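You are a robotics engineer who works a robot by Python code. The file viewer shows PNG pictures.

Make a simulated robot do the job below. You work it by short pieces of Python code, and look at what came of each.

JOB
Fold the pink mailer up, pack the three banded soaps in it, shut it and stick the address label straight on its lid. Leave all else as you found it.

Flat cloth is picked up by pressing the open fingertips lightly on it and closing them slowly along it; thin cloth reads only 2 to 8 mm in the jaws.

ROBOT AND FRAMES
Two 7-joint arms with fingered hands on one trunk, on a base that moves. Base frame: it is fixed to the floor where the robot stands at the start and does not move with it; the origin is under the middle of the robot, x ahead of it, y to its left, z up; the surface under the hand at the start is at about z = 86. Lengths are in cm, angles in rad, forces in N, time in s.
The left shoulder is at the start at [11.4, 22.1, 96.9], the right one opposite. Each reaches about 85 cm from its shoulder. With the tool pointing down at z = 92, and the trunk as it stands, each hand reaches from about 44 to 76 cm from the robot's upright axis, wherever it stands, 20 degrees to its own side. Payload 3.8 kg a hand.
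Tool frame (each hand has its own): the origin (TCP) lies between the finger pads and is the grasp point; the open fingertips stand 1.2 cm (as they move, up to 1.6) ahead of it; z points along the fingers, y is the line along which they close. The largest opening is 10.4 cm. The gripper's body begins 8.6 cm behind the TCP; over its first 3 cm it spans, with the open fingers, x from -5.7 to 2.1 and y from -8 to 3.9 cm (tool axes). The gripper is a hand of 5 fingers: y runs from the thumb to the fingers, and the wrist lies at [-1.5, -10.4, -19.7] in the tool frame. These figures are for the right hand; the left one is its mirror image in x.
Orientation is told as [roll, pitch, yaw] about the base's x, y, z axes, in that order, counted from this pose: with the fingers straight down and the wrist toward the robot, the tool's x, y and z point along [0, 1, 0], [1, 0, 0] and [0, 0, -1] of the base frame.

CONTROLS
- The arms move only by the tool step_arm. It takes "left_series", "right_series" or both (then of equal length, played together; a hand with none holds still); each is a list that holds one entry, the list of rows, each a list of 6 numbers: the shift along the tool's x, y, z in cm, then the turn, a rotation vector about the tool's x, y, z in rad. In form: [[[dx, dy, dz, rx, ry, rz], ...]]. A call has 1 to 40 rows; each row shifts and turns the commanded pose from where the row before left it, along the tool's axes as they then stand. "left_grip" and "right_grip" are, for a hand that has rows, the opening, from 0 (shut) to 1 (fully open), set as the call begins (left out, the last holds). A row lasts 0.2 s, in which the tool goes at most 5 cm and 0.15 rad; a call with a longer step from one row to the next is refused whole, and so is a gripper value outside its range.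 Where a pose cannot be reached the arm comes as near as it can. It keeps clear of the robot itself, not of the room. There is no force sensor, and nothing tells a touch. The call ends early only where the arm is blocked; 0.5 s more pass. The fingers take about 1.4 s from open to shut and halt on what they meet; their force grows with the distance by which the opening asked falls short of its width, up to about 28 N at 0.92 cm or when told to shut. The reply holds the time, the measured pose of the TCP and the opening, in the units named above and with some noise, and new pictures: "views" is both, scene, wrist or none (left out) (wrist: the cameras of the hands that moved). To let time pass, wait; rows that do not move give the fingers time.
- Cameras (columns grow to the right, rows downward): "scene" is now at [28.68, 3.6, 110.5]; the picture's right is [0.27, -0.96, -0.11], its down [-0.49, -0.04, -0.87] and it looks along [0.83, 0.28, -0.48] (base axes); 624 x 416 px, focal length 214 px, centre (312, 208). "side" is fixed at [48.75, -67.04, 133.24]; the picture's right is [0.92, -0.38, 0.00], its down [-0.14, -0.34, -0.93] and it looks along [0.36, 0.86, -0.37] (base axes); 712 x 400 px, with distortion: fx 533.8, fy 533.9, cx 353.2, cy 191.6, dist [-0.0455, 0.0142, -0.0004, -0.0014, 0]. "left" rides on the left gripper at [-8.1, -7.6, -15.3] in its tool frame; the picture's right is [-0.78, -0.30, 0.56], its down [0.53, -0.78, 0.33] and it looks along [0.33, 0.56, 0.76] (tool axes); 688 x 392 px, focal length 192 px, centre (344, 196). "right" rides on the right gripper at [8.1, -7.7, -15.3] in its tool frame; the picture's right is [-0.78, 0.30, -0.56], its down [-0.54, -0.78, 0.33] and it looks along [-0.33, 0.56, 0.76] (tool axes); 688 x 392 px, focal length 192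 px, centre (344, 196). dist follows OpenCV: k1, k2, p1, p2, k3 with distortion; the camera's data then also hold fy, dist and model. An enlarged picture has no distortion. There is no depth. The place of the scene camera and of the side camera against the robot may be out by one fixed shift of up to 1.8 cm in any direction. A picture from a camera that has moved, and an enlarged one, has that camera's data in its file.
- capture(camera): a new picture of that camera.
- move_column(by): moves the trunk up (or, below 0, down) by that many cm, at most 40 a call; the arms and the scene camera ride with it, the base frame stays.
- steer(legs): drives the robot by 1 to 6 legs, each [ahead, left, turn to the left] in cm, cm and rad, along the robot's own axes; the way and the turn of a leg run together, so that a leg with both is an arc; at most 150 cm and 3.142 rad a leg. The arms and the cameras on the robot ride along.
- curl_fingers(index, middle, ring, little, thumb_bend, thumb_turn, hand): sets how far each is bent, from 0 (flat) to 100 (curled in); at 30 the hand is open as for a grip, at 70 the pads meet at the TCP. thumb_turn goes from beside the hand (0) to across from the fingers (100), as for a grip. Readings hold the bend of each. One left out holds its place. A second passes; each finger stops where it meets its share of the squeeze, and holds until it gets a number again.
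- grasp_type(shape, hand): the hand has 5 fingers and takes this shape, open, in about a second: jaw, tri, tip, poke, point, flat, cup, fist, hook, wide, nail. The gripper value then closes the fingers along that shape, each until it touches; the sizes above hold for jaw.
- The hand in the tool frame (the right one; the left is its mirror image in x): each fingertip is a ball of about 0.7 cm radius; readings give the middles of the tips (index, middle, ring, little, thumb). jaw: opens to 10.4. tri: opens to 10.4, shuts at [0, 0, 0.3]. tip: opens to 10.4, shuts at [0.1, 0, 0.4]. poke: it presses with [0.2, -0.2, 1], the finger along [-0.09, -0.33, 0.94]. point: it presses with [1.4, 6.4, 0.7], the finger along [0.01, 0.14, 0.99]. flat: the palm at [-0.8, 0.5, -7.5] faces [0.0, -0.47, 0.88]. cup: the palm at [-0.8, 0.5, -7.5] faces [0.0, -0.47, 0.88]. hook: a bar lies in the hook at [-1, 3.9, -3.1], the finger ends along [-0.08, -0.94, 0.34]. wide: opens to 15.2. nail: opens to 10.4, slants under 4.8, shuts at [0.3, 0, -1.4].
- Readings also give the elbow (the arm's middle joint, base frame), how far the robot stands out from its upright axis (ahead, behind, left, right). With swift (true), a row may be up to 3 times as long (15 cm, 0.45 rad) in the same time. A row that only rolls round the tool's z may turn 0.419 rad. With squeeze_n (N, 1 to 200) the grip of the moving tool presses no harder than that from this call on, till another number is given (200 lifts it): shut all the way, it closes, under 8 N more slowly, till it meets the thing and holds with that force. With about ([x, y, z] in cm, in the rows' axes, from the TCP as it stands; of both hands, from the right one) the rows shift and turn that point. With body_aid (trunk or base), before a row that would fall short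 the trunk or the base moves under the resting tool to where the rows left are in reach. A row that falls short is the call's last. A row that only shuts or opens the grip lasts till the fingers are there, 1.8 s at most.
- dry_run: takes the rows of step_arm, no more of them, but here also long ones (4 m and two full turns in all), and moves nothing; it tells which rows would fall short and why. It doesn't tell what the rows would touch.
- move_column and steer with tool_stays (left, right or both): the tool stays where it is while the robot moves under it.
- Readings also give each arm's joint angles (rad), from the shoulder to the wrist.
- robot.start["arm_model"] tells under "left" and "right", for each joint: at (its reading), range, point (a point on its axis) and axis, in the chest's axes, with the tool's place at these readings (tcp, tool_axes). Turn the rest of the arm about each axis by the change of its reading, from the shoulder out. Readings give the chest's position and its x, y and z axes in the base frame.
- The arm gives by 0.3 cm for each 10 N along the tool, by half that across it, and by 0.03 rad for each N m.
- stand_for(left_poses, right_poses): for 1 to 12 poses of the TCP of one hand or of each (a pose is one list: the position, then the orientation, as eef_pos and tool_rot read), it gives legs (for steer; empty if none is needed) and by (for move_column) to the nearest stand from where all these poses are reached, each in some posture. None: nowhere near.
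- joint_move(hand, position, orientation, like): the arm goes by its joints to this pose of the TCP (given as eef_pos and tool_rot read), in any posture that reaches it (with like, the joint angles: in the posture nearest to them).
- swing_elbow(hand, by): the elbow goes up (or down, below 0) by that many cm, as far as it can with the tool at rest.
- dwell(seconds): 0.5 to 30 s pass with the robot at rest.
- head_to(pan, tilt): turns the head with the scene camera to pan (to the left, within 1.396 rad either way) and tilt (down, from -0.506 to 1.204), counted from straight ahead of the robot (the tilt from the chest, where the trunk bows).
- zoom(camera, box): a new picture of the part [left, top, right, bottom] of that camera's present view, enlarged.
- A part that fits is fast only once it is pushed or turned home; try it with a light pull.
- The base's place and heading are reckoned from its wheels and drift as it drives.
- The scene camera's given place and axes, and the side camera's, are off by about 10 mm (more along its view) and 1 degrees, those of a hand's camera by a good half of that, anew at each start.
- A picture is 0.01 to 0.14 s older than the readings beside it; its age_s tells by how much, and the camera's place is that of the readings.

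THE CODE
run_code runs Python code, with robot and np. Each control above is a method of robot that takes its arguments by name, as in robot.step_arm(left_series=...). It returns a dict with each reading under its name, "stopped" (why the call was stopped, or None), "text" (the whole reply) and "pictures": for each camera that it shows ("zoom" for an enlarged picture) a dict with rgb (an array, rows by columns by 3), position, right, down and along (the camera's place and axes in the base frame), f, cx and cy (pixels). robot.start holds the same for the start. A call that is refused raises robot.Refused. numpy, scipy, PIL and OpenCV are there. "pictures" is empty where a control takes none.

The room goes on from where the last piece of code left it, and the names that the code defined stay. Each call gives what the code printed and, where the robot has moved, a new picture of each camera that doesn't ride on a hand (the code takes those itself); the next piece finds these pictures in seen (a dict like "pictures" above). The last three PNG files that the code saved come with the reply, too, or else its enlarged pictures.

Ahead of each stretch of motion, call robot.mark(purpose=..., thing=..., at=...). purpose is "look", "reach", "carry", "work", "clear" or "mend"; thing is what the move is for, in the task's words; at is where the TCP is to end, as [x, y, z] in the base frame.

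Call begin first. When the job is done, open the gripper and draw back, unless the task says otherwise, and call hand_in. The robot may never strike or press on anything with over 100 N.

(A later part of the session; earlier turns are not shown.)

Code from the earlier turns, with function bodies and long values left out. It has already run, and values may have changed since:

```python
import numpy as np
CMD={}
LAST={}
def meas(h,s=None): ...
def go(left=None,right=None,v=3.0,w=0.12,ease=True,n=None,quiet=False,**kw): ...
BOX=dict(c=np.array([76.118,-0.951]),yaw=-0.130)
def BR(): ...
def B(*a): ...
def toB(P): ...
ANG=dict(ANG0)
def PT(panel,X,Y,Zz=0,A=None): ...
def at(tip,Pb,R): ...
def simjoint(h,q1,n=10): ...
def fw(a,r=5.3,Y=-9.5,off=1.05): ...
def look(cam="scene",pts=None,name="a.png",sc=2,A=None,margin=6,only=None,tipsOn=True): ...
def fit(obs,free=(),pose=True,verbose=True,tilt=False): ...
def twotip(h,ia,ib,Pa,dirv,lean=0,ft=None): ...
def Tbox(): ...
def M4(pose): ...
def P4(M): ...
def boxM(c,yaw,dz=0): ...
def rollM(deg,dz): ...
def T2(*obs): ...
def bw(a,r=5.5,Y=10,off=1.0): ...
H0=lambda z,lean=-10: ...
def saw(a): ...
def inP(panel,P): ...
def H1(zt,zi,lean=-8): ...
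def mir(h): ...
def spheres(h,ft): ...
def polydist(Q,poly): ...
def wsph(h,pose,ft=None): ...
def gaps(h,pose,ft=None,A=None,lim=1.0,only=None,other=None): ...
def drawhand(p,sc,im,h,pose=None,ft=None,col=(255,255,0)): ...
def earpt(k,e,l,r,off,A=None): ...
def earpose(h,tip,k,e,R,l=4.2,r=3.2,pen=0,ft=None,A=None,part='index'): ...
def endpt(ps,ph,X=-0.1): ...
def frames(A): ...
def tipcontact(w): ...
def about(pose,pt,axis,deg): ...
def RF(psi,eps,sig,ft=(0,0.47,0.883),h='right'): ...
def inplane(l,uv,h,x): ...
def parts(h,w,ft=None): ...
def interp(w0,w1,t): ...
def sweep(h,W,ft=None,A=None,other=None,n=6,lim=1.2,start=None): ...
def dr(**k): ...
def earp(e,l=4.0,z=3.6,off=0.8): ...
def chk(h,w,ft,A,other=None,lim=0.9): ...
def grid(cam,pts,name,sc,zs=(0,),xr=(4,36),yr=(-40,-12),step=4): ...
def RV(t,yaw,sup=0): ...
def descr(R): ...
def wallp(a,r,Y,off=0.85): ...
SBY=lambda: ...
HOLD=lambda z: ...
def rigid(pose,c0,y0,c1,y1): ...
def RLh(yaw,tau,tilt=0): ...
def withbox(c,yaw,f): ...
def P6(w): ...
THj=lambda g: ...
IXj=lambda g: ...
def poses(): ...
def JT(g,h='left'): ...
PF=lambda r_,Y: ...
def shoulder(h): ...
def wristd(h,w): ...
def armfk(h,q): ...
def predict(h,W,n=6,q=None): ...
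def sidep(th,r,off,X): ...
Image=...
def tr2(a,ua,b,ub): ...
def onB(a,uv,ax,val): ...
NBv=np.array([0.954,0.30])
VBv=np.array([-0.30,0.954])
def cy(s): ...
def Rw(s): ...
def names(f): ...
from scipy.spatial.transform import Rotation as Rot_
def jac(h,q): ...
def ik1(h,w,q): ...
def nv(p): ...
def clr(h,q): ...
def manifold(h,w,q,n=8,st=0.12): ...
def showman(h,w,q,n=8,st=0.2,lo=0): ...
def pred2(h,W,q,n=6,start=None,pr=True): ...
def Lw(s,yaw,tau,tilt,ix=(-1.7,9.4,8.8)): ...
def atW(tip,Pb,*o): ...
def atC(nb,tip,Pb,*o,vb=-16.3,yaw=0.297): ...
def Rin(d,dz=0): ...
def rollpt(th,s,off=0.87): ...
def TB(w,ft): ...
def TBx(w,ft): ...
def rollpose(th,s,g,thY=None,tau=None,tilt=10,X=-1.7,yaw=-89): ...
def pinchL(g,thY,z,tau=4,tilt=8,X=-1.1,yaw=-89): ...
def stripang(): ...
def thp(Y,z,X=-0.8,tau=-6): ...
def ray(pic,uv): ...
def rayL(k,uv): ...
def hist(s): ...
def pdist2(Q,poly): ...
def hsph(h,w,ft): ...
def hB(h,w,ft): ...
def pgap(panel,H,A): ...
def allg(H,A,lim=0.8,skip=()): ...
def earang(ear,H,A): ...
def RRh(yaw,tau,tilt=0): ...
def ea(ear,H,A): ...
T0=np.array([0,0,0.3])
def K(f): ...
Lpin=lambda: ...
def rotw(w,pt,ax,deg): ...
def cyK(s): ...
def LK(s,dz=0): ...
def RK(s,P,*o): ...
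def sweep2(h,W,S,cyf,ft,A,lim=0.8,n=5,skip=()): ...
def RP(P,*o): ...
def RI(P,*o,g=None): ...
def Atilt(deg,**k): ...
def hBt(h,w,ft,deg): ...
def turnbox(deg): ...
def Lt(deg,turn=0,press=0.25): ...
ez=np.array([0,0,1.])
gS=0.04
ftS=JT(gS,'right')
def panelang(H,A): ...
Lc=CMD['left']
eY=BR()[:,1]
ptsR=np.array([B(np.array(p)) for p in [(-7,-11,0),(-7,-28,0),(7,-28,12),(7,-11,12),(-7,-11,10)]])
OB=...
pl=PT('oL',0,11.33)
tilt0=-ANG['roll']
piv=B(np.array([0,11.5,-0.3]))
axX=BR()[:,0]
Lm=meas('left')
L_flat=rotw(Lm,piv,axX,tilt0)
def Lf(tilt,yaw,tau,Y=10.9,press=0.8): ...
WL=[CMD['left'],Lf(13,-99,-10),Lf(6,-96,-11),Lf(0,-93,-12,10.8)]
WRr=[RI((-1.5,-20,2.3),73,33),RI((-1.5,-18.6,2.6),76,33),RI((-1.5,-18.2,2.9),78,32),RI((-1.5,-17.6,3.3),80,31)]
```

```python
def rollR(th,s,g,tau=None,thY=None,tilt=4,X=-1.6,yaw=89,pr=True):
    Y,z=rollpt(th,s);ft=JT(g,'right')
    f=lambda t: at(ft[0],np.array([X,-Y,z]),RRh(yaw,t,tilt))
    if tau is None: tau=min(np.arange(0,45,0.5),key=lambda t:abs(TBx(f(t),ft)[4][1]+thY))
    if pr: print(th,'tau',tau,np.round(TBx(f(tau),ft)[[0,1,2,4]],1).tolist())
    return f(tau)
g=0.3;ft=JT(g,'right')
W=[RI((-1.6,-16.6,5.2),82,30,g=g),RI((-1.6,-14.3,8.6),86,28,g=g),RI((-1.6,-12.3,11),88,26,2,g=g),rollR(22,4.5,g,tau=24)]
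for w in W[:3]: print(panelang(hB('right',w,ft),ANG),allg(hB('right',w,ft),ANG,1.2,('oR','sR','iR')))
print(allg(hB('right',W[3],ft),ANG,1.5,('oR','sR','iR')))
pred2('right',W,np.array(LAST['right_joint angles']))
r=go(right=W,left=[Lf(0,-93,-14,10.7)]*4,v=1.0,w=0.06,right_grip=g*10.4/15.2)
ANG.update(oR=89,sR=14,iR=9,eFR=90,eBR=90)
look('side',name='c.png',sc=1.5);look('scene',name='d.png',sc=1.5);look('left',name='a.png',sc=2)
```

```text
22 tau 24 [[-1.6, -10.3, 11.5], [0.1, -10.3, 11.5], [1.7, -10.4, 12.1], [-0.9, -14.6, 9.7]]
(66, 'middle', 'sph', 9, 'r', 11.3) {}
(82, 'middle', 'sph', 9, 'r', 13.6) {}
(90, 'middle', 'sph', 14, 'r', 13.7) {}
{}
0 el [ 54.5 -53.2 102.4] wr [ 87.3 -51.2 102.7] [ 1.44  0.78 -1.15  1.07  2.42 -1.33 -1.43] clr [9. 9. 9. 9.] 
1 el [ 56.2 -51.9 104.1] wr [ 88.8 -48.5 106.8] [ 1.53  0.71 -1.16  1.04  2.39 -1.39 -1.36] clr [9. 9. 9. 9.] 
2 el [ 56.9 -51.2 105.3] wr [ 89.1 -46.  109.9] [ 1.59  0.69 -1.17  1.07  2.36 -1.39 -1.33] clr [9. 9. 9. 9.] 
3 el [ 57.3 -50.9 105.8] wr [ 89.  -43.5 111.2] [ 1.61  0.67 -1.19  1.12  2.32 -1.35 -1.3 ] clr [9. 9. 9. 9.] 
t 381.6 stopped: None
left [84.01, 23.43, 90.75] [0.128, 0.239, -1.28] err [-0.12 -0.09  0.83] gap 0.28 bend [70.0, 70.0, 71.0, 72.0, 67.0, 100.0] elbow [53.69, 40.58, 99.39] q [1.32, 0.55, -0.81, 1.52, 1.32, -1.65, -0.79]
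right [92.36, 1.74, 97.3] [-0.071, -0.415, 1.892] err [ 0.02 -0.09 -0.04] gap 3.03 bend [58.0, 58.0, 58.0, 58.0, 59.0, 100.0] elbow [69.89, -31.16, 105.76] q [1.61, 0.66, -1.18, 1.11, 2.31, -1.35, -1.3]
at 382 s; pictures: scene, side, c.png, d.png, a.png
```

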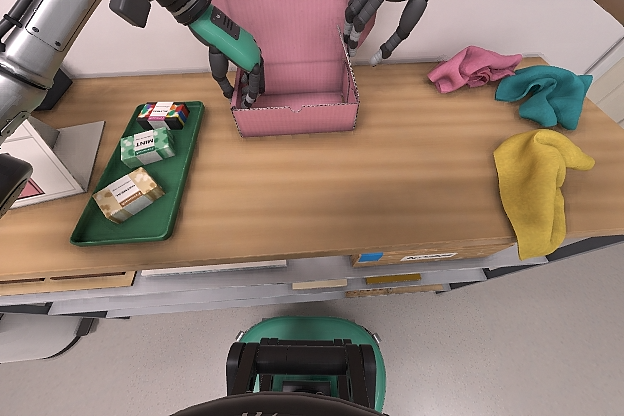

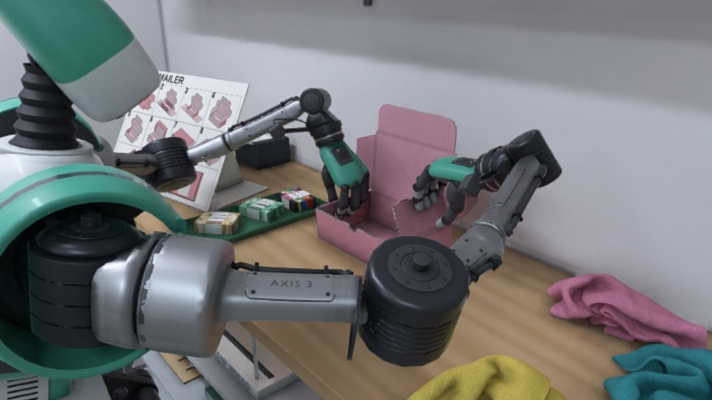

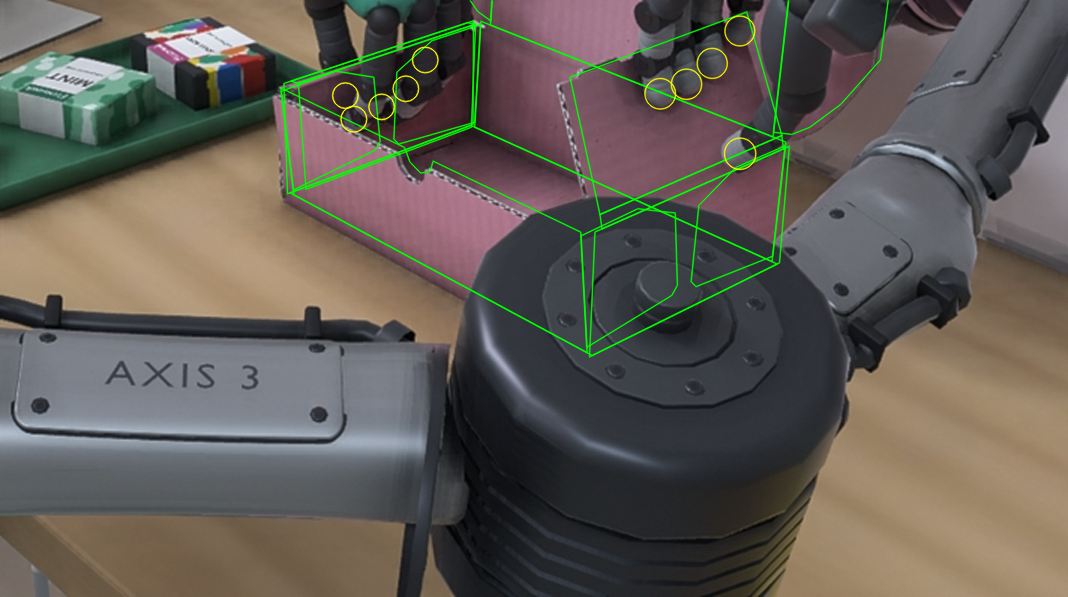

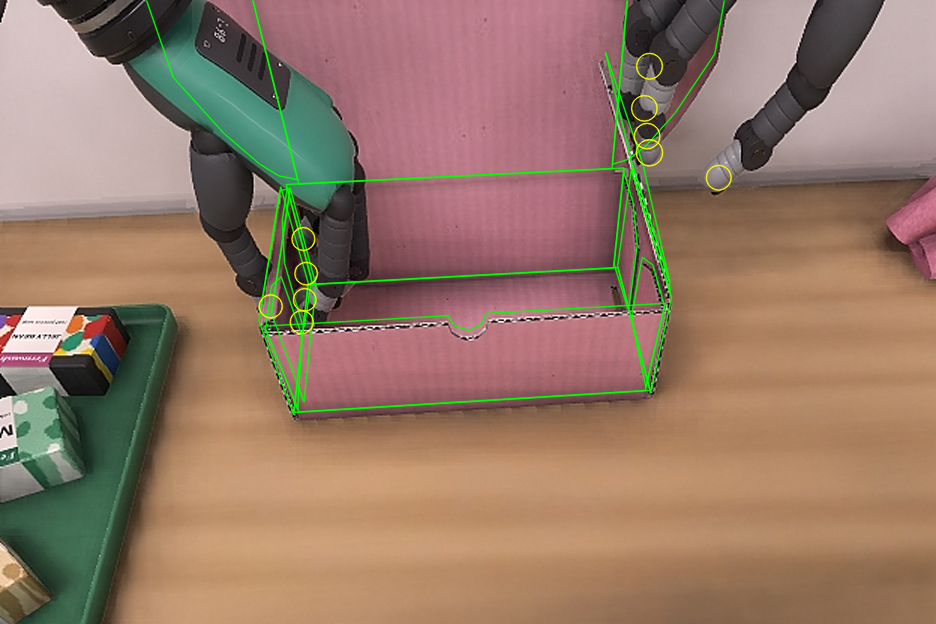

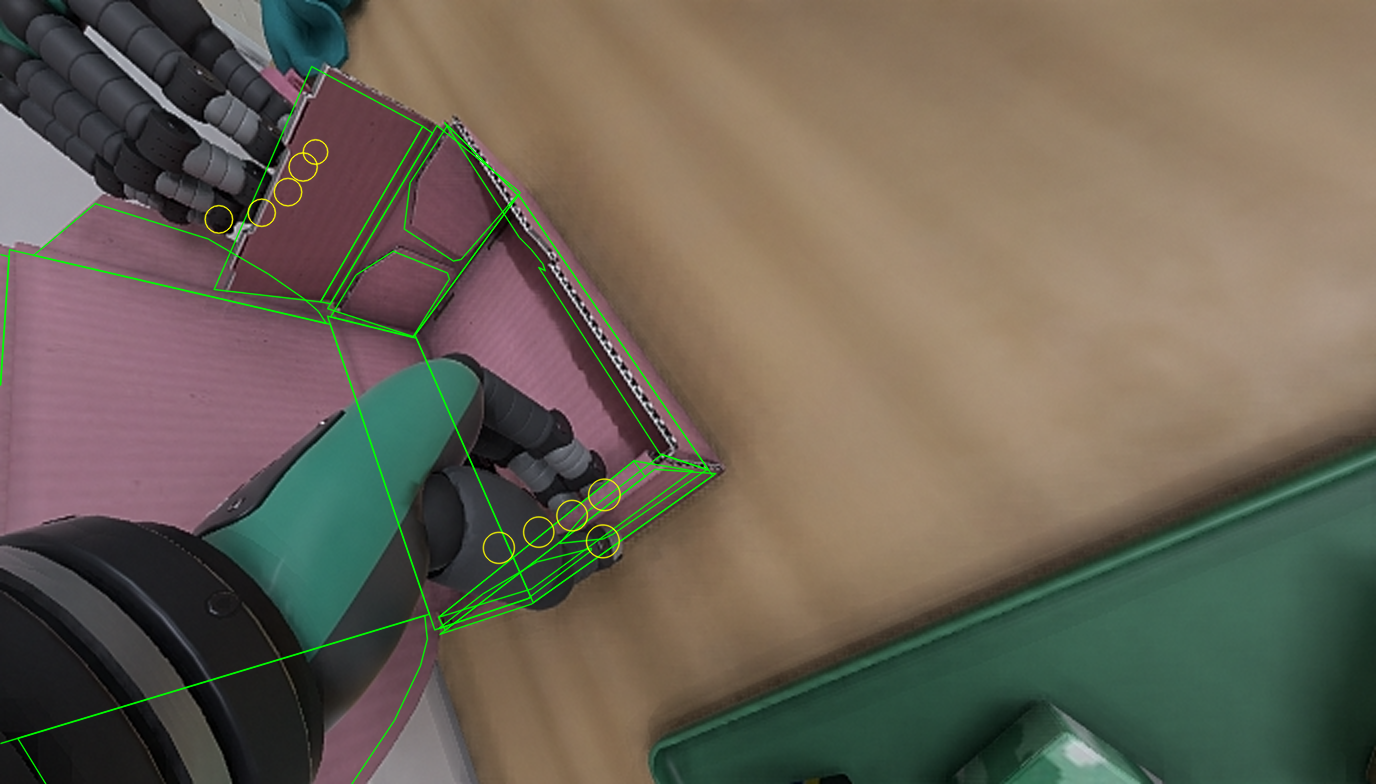

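```python
OB=[('d',(297,417),'oL',-6.8,11.33),('d',(652,396),'oR',-6.8,-11.33),('d',(664,310),'F',-13.1,-11),('d',(601,62),'iR',6.05,-24.78),('d',(617,168),'lid',13.1,-10.2),
 ('c',(560,85),'iR',-6.05,-24.78),('c',(283,198),'oL',-6.8,11.33),('a',(327,67),'iR',-6.05,-24.78),('a',(226,289),'iR',6.05,-24.78),('a',(723,468),'oL',-6.8,11.33),('a',(455,119),'F',-13.1,-11),('a',(676,450),'F',-13.1,11)]
fit(OB,free=('F','Bk','iR'))
print(np.round(TBx(meas('right'),LAST['right_fingertips']),2).tolist())
g=0.47;ft=JT(g,'right')
W=[rollR(45,4.3,g,tau=23),rollR(73,4.3,g,tau=22),rollR(100,4.3,g,thY=12.45),rollR(120,4.5,g,thY=12.4)]
for w,th_ in zip(W,(45,73,100,120)):
    A=dict(ANG);A.update(oR=90,sR=th_*0.55,iR=th_*0.45);print(allg(hB('right',w,ft),A,1.0))
pred2('right',W,np.array(LAST['right_joint angles']));
```

```text
BOX [89.12 13.87] 0.3042 {'F': 83.4, 'Bk': 83.0, 'iR': 14.2} res [0.23 0.04 0.19 0.14 0.24 0.28 0.15 0.11 0.15 0.13 0.45 0.31]
[[-1.12, -10.27, 11.32], [0.5, -10.41, 11.39], [2.19, -10.45, 11.98], [3.66, -10.77, 13.31], [-0.47, -14.59, 9.61]]
45 tau 23 [[-1.6, -8.6, 10.6], [0.1, -8.7, 10.7], [1.7, -8.7, 11.2], [-0.9, -14.6, 8.2]]
73 tau 22 [[-1.6, -7.1, 8.9], [0.1, -7.1, 9.0], [1.7, -7.2, 9.5], [-0.9, -13.0, 6.6]]
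100 tau 20.5 [[-1.6, -6.4, 6.8], [0.1, -6.4, 6.9], [1.7, -6.5, 7.4], [-1.0, -12.4, 4.7]]
120 tau 21.0 [[-1.6, -6.4, 5.1], [0.1, -6.4, 5.2], [1.7, -6.5, 5.7], [-1.0, -12.4, 3.0]]
{'iR': (0.0, 'index')}
{'oR': (0.9, 'thumb'), 'sR': (0.9, 'thumb'), 'iR': (-0.0, 'index')}
{'eFR': (0.6, 'thumb'), 'oR': (0.3, 'thumb'), 'iR': (-0.0, 'index')}
{'eFR': (0.6, 'thumb'), 'oR': (0.3, 'thumb'), 'iR': (-0.0, 'index')}
0 el [ 57.  -51.2 105.4] wr [ 88.4 -42.5 110.3] [ 1.59  0.68 -1.19  1.17  2.29 -1.31 -1.29] clr [9. 9. 9. 9.] 
1 el [ 57.3 -50.7 104.9] wr [ 88.4 -40.7 109. ] [ 1.57  0.66 -1.21  1.19  2.27 -1.26 -1.28] clr [9. 9. 9. 9.] 
2 el [ 57.4 -50.5 104.3] wr [ 88.3 -39.7 107.4] [ 1.55  0.65 -1.24  1.2   2.24 -1.24 -1.28] clr [9. 9. 9. 9.] 
3 el [ 57.2 -50.4 103.5] wr [ 88.3 -39.8 105.5] [ 1.52  0.65 -1.24  1.19  2.25 -1.22 -1.31] clr [9. 9. 9. 9.]
at 382 s; pictures: none, as the robot has not moved
```

```python
robot.mark(purpose='work',thing='right inner wall of the pink mailer',at=list(map(float,W[-1][0])))
r=go(right=W,v=0.9,w=0.06,right_grip=g*10.4/15.2)
print(np.round(TBx(meas('right'),LAST['right_fingertips']),2).tolist())
ANG.update(oR=90,sR=75,iR=45)
look('right',name='b.png',sc=2);look('scene',name='d.png',sc=1.5);look('left',name='a.png',sc=2)
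```

```text
t 384.1 stopped: None
left [84.09, 23.42, 90.71] [0.126, 0.238, -1.282] err [-0.04 -0.1   0.79] gap 0.33 bend [70.0, 70.0, 71.0, 72.0, 67.0, 100.0] elbow [54.04, 40.52, 99.09] q [1.33, 0.55, -0.81, 1.52, 1.33, -1.65, -0.79]
right [91.03, 4.61, 90.82] [-0.08, -0.364, 1.887] err [0.03 0.08 0.01] gap 4.97 bend [51.0, 51.0, 51.0, 51.0, 52.0, 100.0] elbow [69.76, -30.8, 103.28] q [1.53, 0.65, -1.25, 1.19, 2.26, -1.22, -1.31]
[[-1.55, -6.32, 5.13], [0.21, -6.29, 5.3], [1.81, -6.47, 5.71], [3.26, -6.68, 7.04], [-0.87, -12.44, 2.97]]
at 384 s; pictures: scene, side, b.png, d.png, a.png
```

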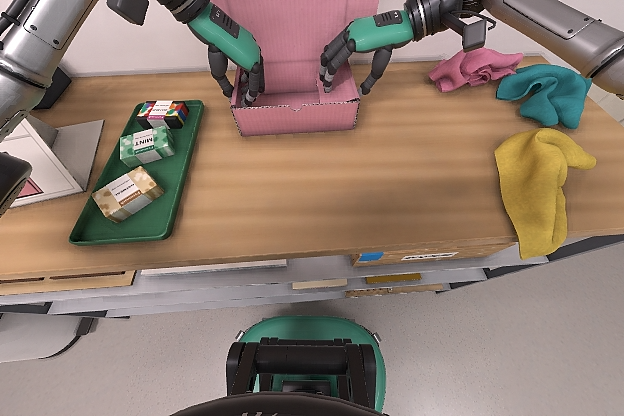

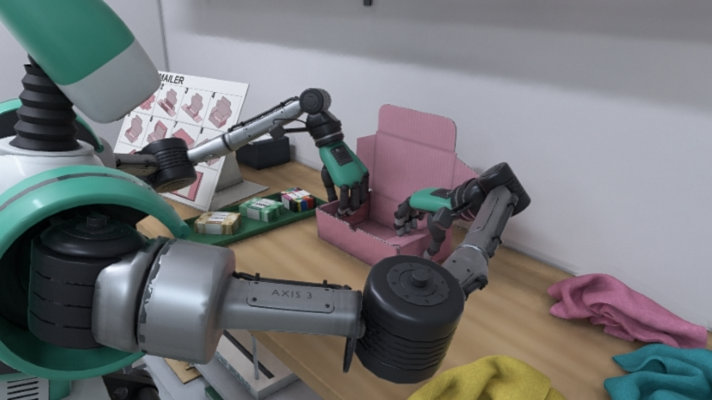

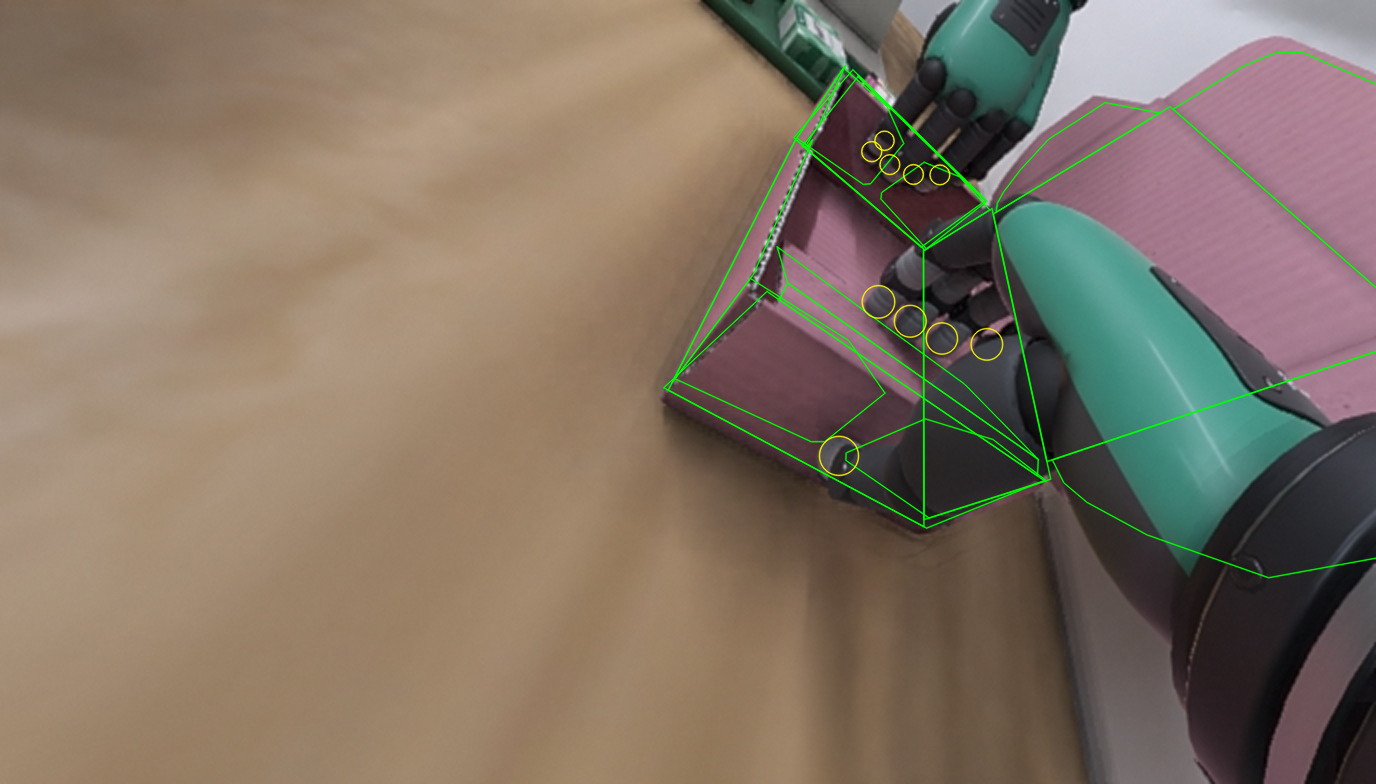

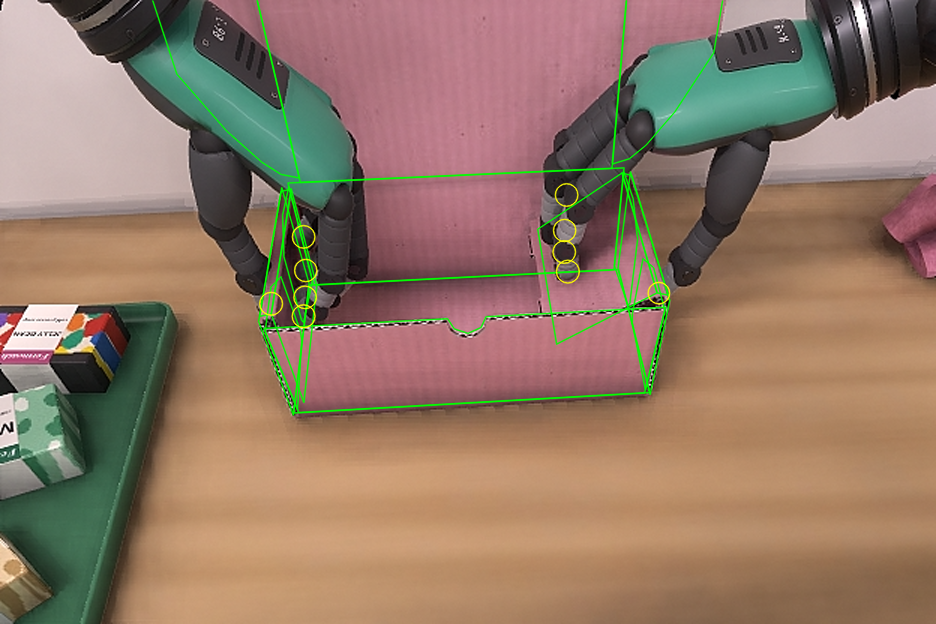

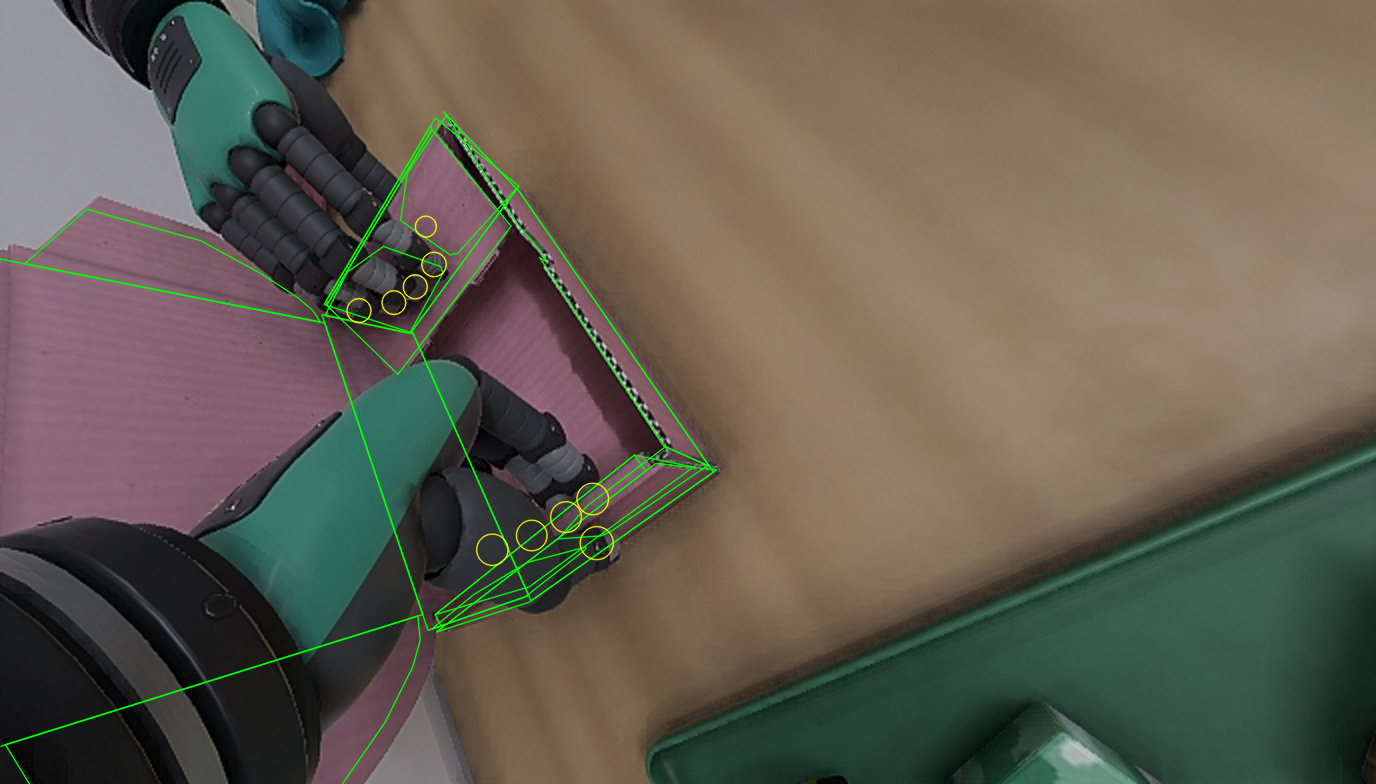

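```python
GW=10.4/15.2
def pinchR(g,thY,z,tau,tilt=4,X=-1.0,yaw=89): return at(JT(g,'right')[4],np.array([X,-thY,z]),RRh(yaw,tau,tilt))
def tr(): print(np.round(TBx(meas('right'),LAST['right_fingertips']),2).tolist(),LAST['right_finger_gap'])
g=0.37;w=rollR(140,4.8,g,tau=7);r=go(right=[w],v=1.0,w=0.09,ease=False,right_grip=g*GW,quiet=True);tr()
g=0.28;w=rollR(157,5.2,g,tau=-8);r=go(right=[w],v=1.0,w=0.09,ease=False,right_grip=g*GW,quiet=True);tr()
ANG.update(sR=88,iR=69)
ptsR=np.array([B(np.array(p)) for p in [(-8,-14,0),(-8,-14,9),(7,-14,9),(7,-3,9),(-8,-3,9),(-8,-3,0)]])
look('right',ptsR,name='b.png',sc=1.5,only=[],tipsOn=False);look('scene',ptsR,name='d.png',sc=1.5,only=[],tipsOn=False);look('left',ptsR,name='a.png',sc=2,only=[],tipsOn=False,margin=2)
```

```text
140 tau 7 [[-1.6, -6.9, 3.4], [0.1, -7.0, 3.5], [1.7, -6.9, 4.0], [-1.1, -12.3, 2.9]]
[[-1.65, -6.88, 3.51], [0.04, -6.96, 3.54], [1.76, -7.31, 4.05], [3.2, -7.4, 5.42], [-1.05, -12.06, 3.03]] 3.92
157 tau -8 [[-1.6, -7.8, 2.0], [0.1, -7.9, 2.1], [1.7, -7.7, 2.6], [-1.1, -12.2, 2.7]]
[[-1.54, -8.62, 2.27], [0.13, -8.44, 2.38], [1.85, -8.43, 2.83], [3.24, -8.25, 4.13], [-1.06, -11.96, 2.89]] 2.66
at 386 s; pictures: scene, side, b.png, d.png, a.png
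```

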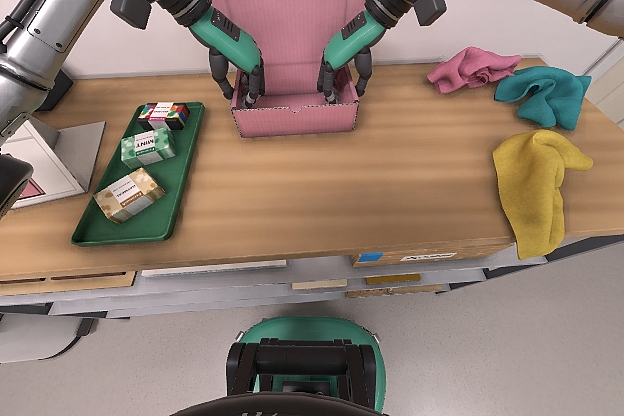

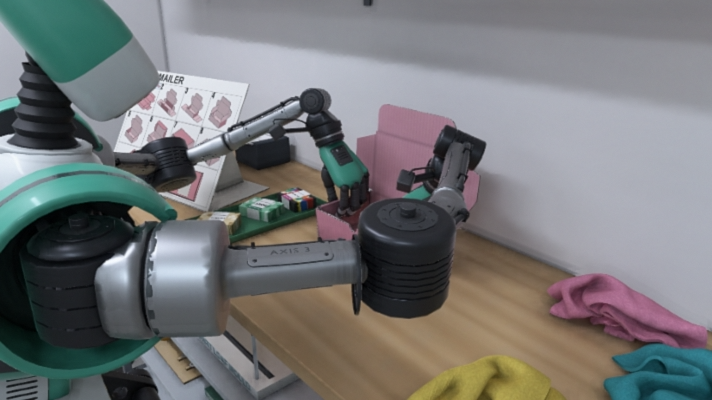

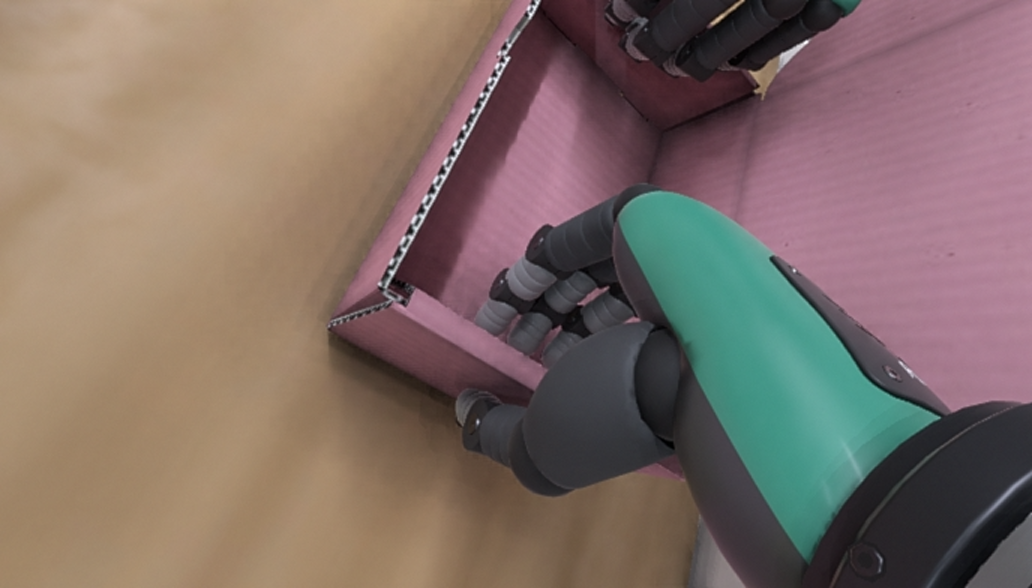

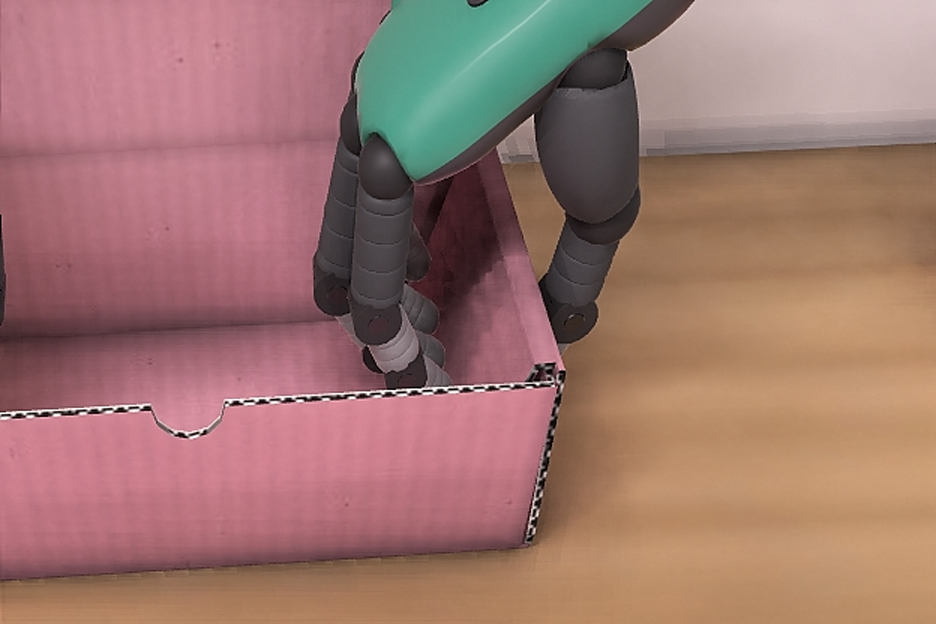

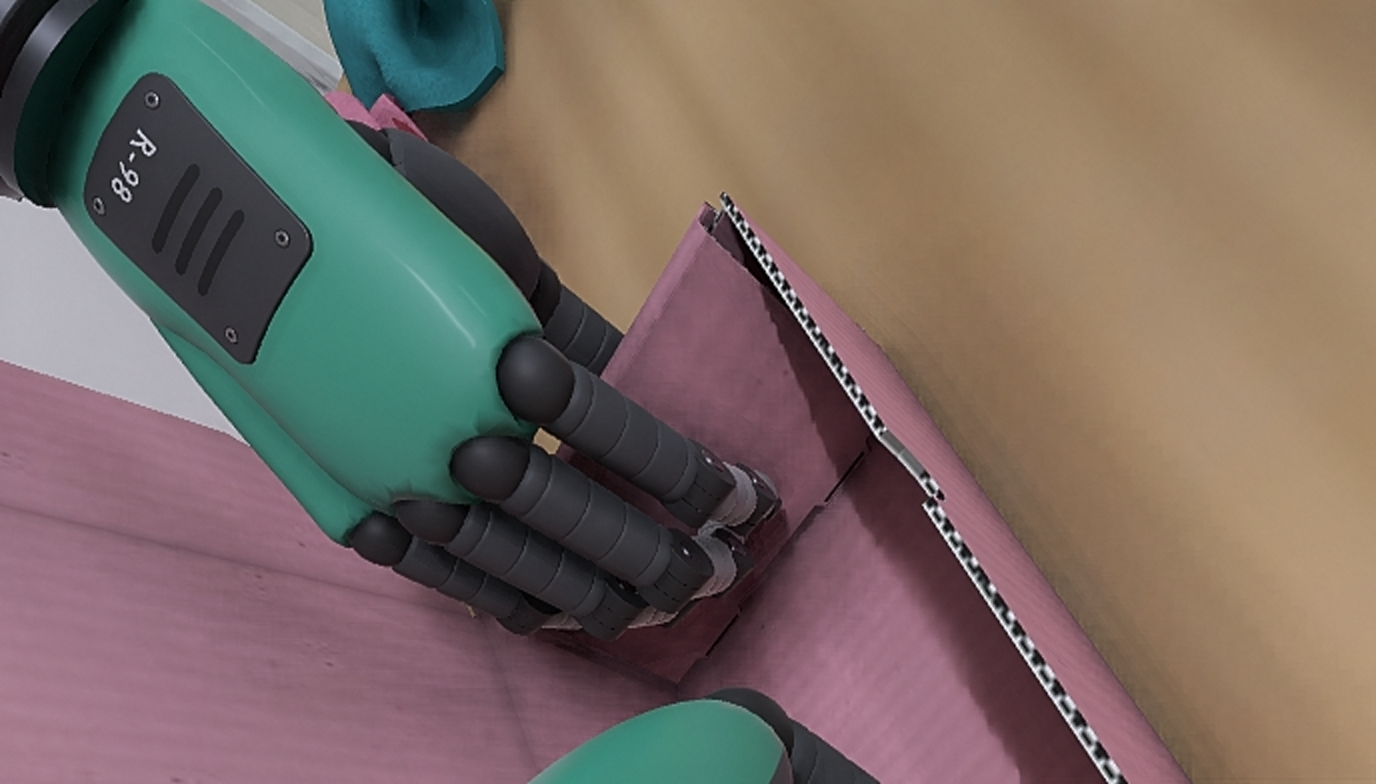

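```python
robot.mark(purpose='work',thing='right inner wall of the pink mailer, tabs into their slots',at=list(map(float,pinchR(0,12.1,2,-8)[0])))
g=0.15;r=go(right=[pinchR(g,12.2,2.05,-9)],n=2,ease=False,right_grip=g*GW,quiet=True);tr()
w=at(np.array([0,-0.85,0.2]),np.array([-1.0,-12.1,1.8]),RRh(89,-8,4))
r=go(right=[w,w],n=3,ease=False,right_grip=0);tr()
ptsCR=np.array([B(np.array(p)) for p in [(-6.6,-11.8,5.3),(-6.6,-11.8,7.1),(-6.6,-9.7,7.1),(-6.6,-9.7,5.3)]])
look('scene',ptsCR,name='d.png',sc=1.5,only=[],tipsOn=False,margin=0.3);look('left',ptsR,name='a.png',sc=2,only=[],tipsOn=False,margin=2)
```

```text
[[-1.61, -8.98, 2.0], [0.06, -8.8, 2.12], [1.76, -8.99, 2.58], [3.13, -8.84, 3.86], [-1.21, -12.14, 2.68]] 2.32
t 388.5 stopped: None
left [83.86, 23.69, 90.62] [0.125, 0.242, -1.283] err [-0.27  0.17  0.7 ] gap 0.28 bend [70.0, 69.0, 71.0, 72.0, 67.0, 100.0] elbow [53.66, 40.2, 99.31] q [1.32, 0.55, -0.81, 1.51, 1.32, -1.65, -0.79]
right [91.62, 3.04, 88.92] [-0.07, 0.142, 1.853] err [0.08 0.18 0.61] gap 1.29 bend [69.0, 68.0, 67.0, 68.0, 66.0, 100.0] elbow [70.94, -28.1, 108.33] q [1.74, 0.55, -1.48, 1.23, 1.9, -1.29, -1.03]
[[-1.33, -10.02, 2.08], [0.3, -9.95, 2.26], [1.9, -9.91, 2.59], [3.36, -9.73, 3.76], [-0.91, -11.88, 2.5]] 1.29
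at 388 s; pictures: scene, side, d.png, a.png
```

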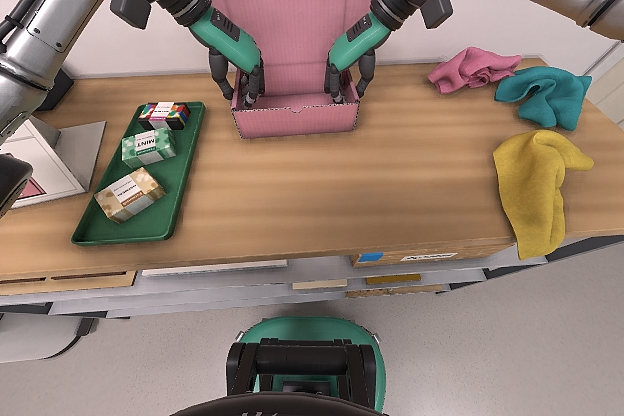

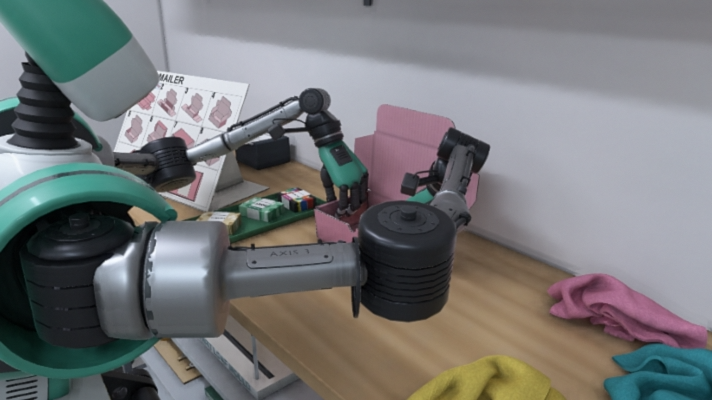

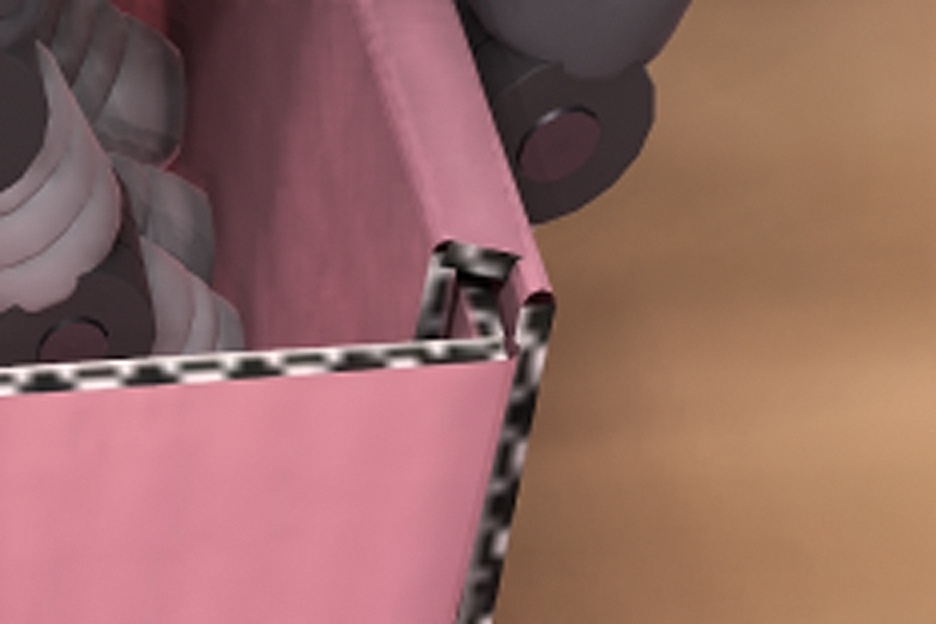

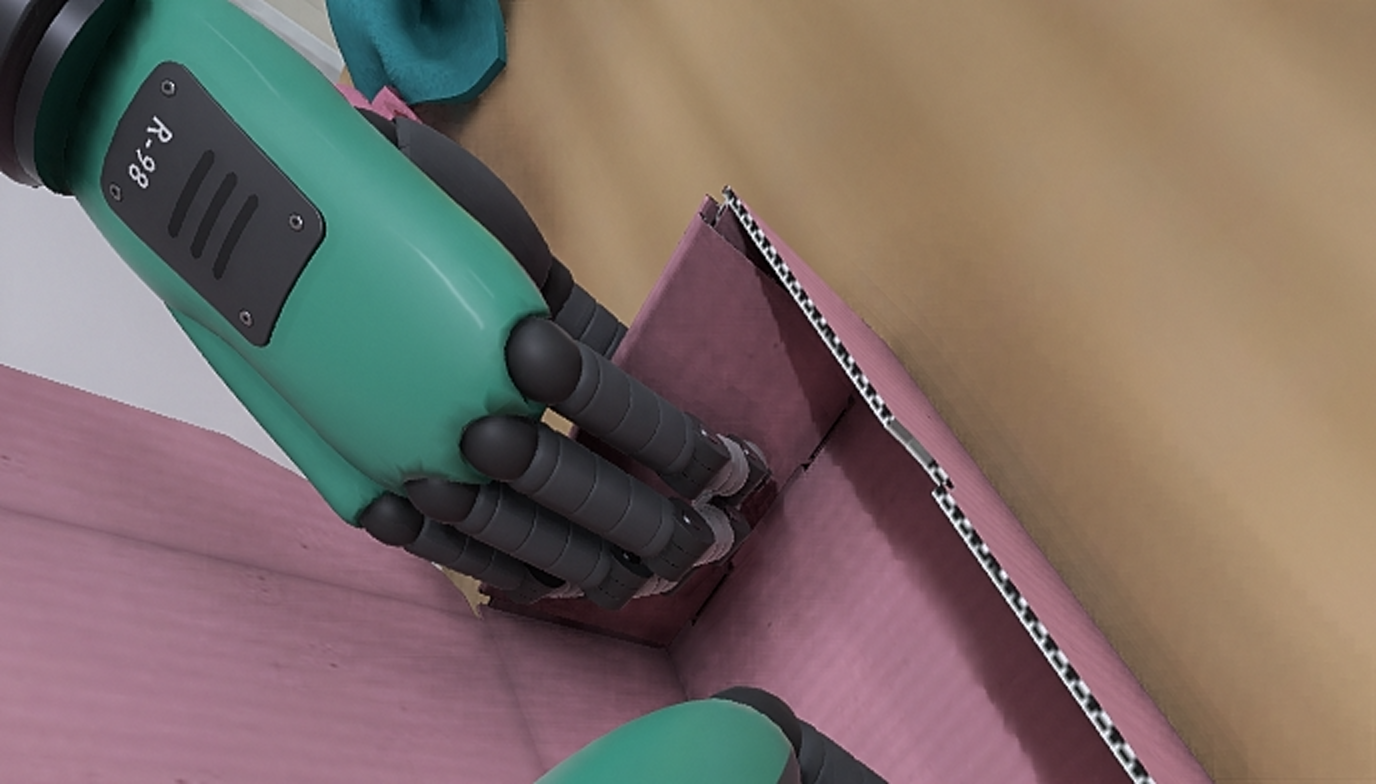

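```python
ptsS=np.array([B(np.array(p)) for p in [(-5,-11,0),(-5,-11,1),(5.5,-11,1),(5.5,-9.5,0),(-5,-9.5,0)]])
look('left',ptsS,name='c.png',sc=1.5,only=[],tipsOn=False,margin=0.5)
w=at(np.array([0,-0.85,0.2]),np.array([-1.0,-12.05,1.2]),RRh(89,-13,4))
r=go(right=[w,w],n=4,ease=False,squeeze_n=14,right_grip=0);tr()
look('scene',ptsCR,name='d.png',sc=1.5,only=[],tipsOn=False,margin=0.3);look('left',ptsS,name='a.png',sc=1.5,only=[],tipsOn=False,margin=0.5)
```

```text
t 389.7 stopped: None
left [83.83, 23.68, 90.61] [0.126, 0.242, -1.281] err [-0.3   0.16  0.69] gap 0.26 bend [70.0, 69.0, 71.0, 72.0, 67.0, 100.0] elbow [53.66, 40.2, 99.31] q [1.32, 0.55, -0.81, 1.51, 1.32, -1.65, -0.79]
right [91.46, 3.28, 88.26] [-0.08, 0.222, 1.844] err [-0.07  0.36  0.63] gap 1.37 bend [70.0, 69.0, 67.0, 69.0, 66.0, 100.0] elbow [71.32, -27.26, 108.8] q [1.76, 0.52, -1.51, 1.24, 1.84, -1.3, -0.98]
[[-1.47, -9.84, 1.29], [0.2, -9.84, 1.5], [1.75, -9.68, 1.8], [3.31, -9.51, 3.19], [-0.9, -11.89, 1.8]] 1.37
at 390 s; pictures: scene, side, c.png, d.png, a.png
```

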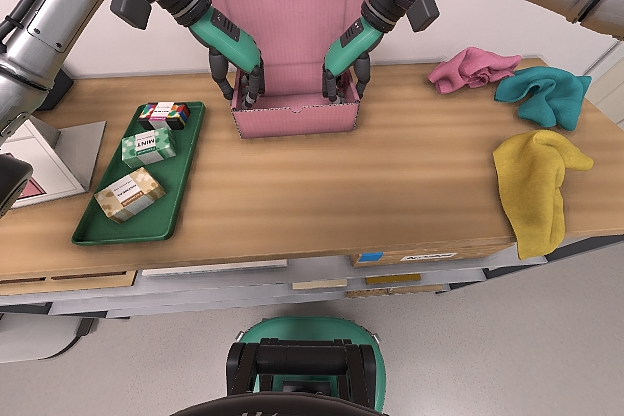

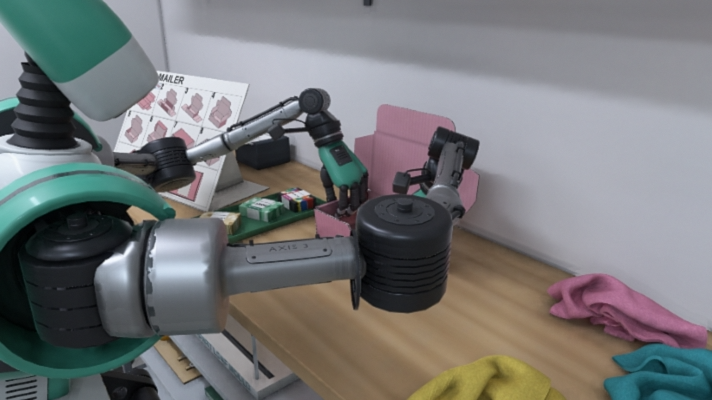

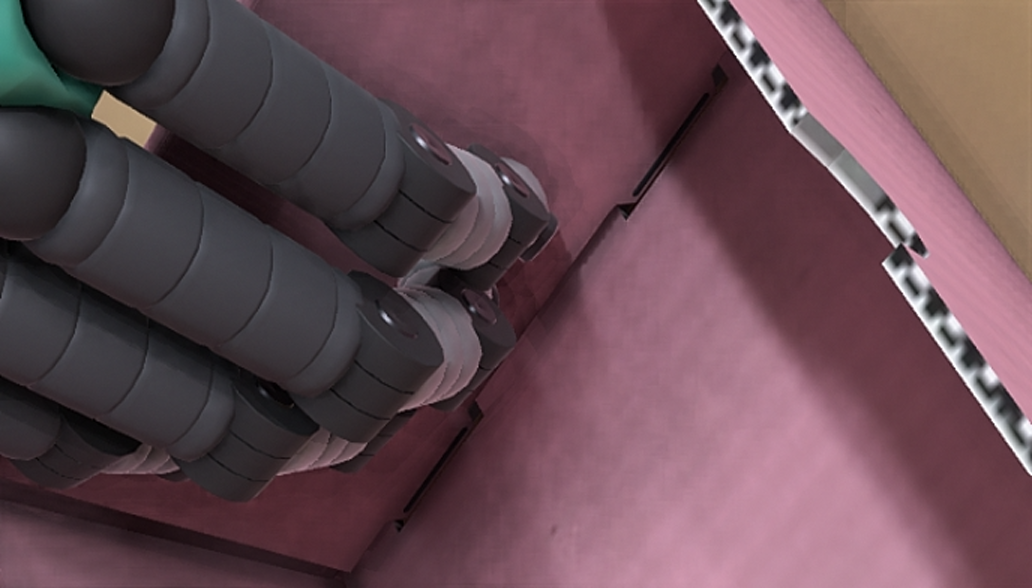

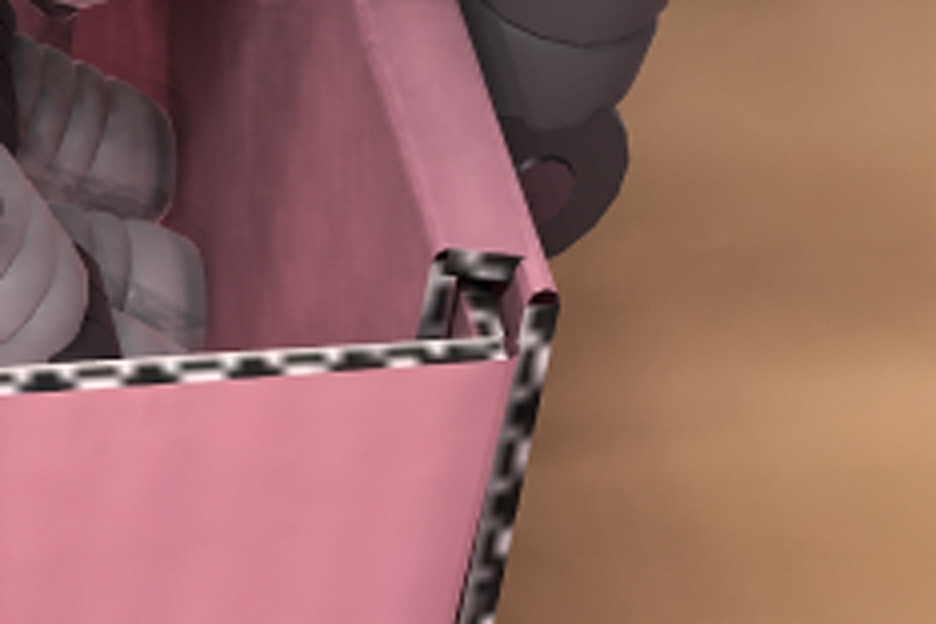

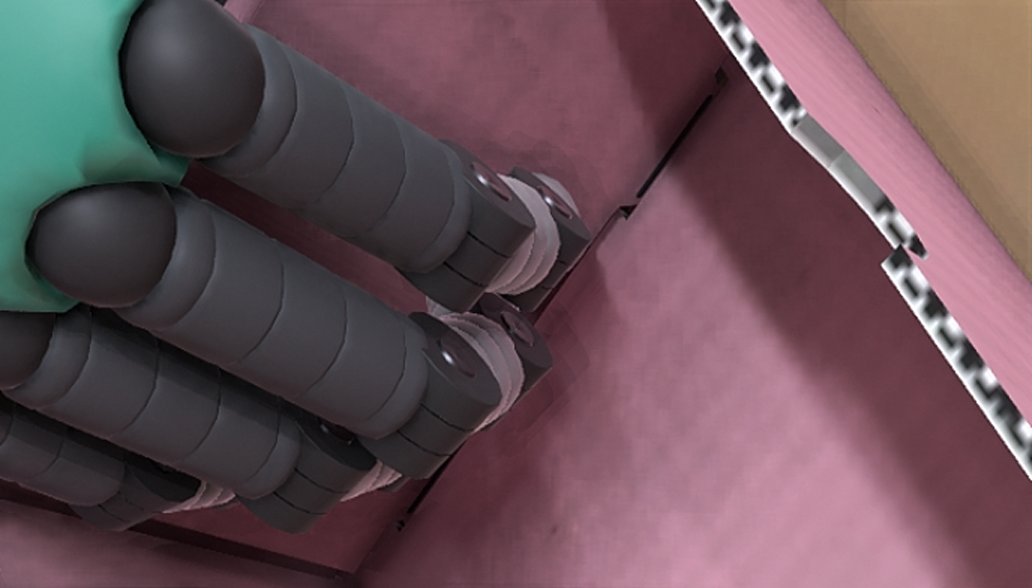

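```python
def zoomsave(cam,box,name,sc=2):
    r=robot.zoom(camera=cam,box=box);p=r['pictures']['zoom']
    im=Image.fromarray(p['rgb']);im.resize((int(im.width*sc),int(im.height*sc)),Image.LANCZOS).save(name);return p
def nb2(n,v,z): return np.r_[n*NBv+v*VBv,z]
ptsSo=np.array([nb2(n,v,z) for n in (62,93) for v in (6,24) for z in (86,90)])
look('side',ptsSo,name='c.png',sc=2,only=[],tipsOn=False,margin=2);look('scene',ptsSo,name='d.png',sc=2,only=[],tipsOn=False,margin=2)
zoomsave('side',[105,60,260,220],'e.png',2);
```

```text
at 390 s; pictures: c.png, d.png, e.png
```

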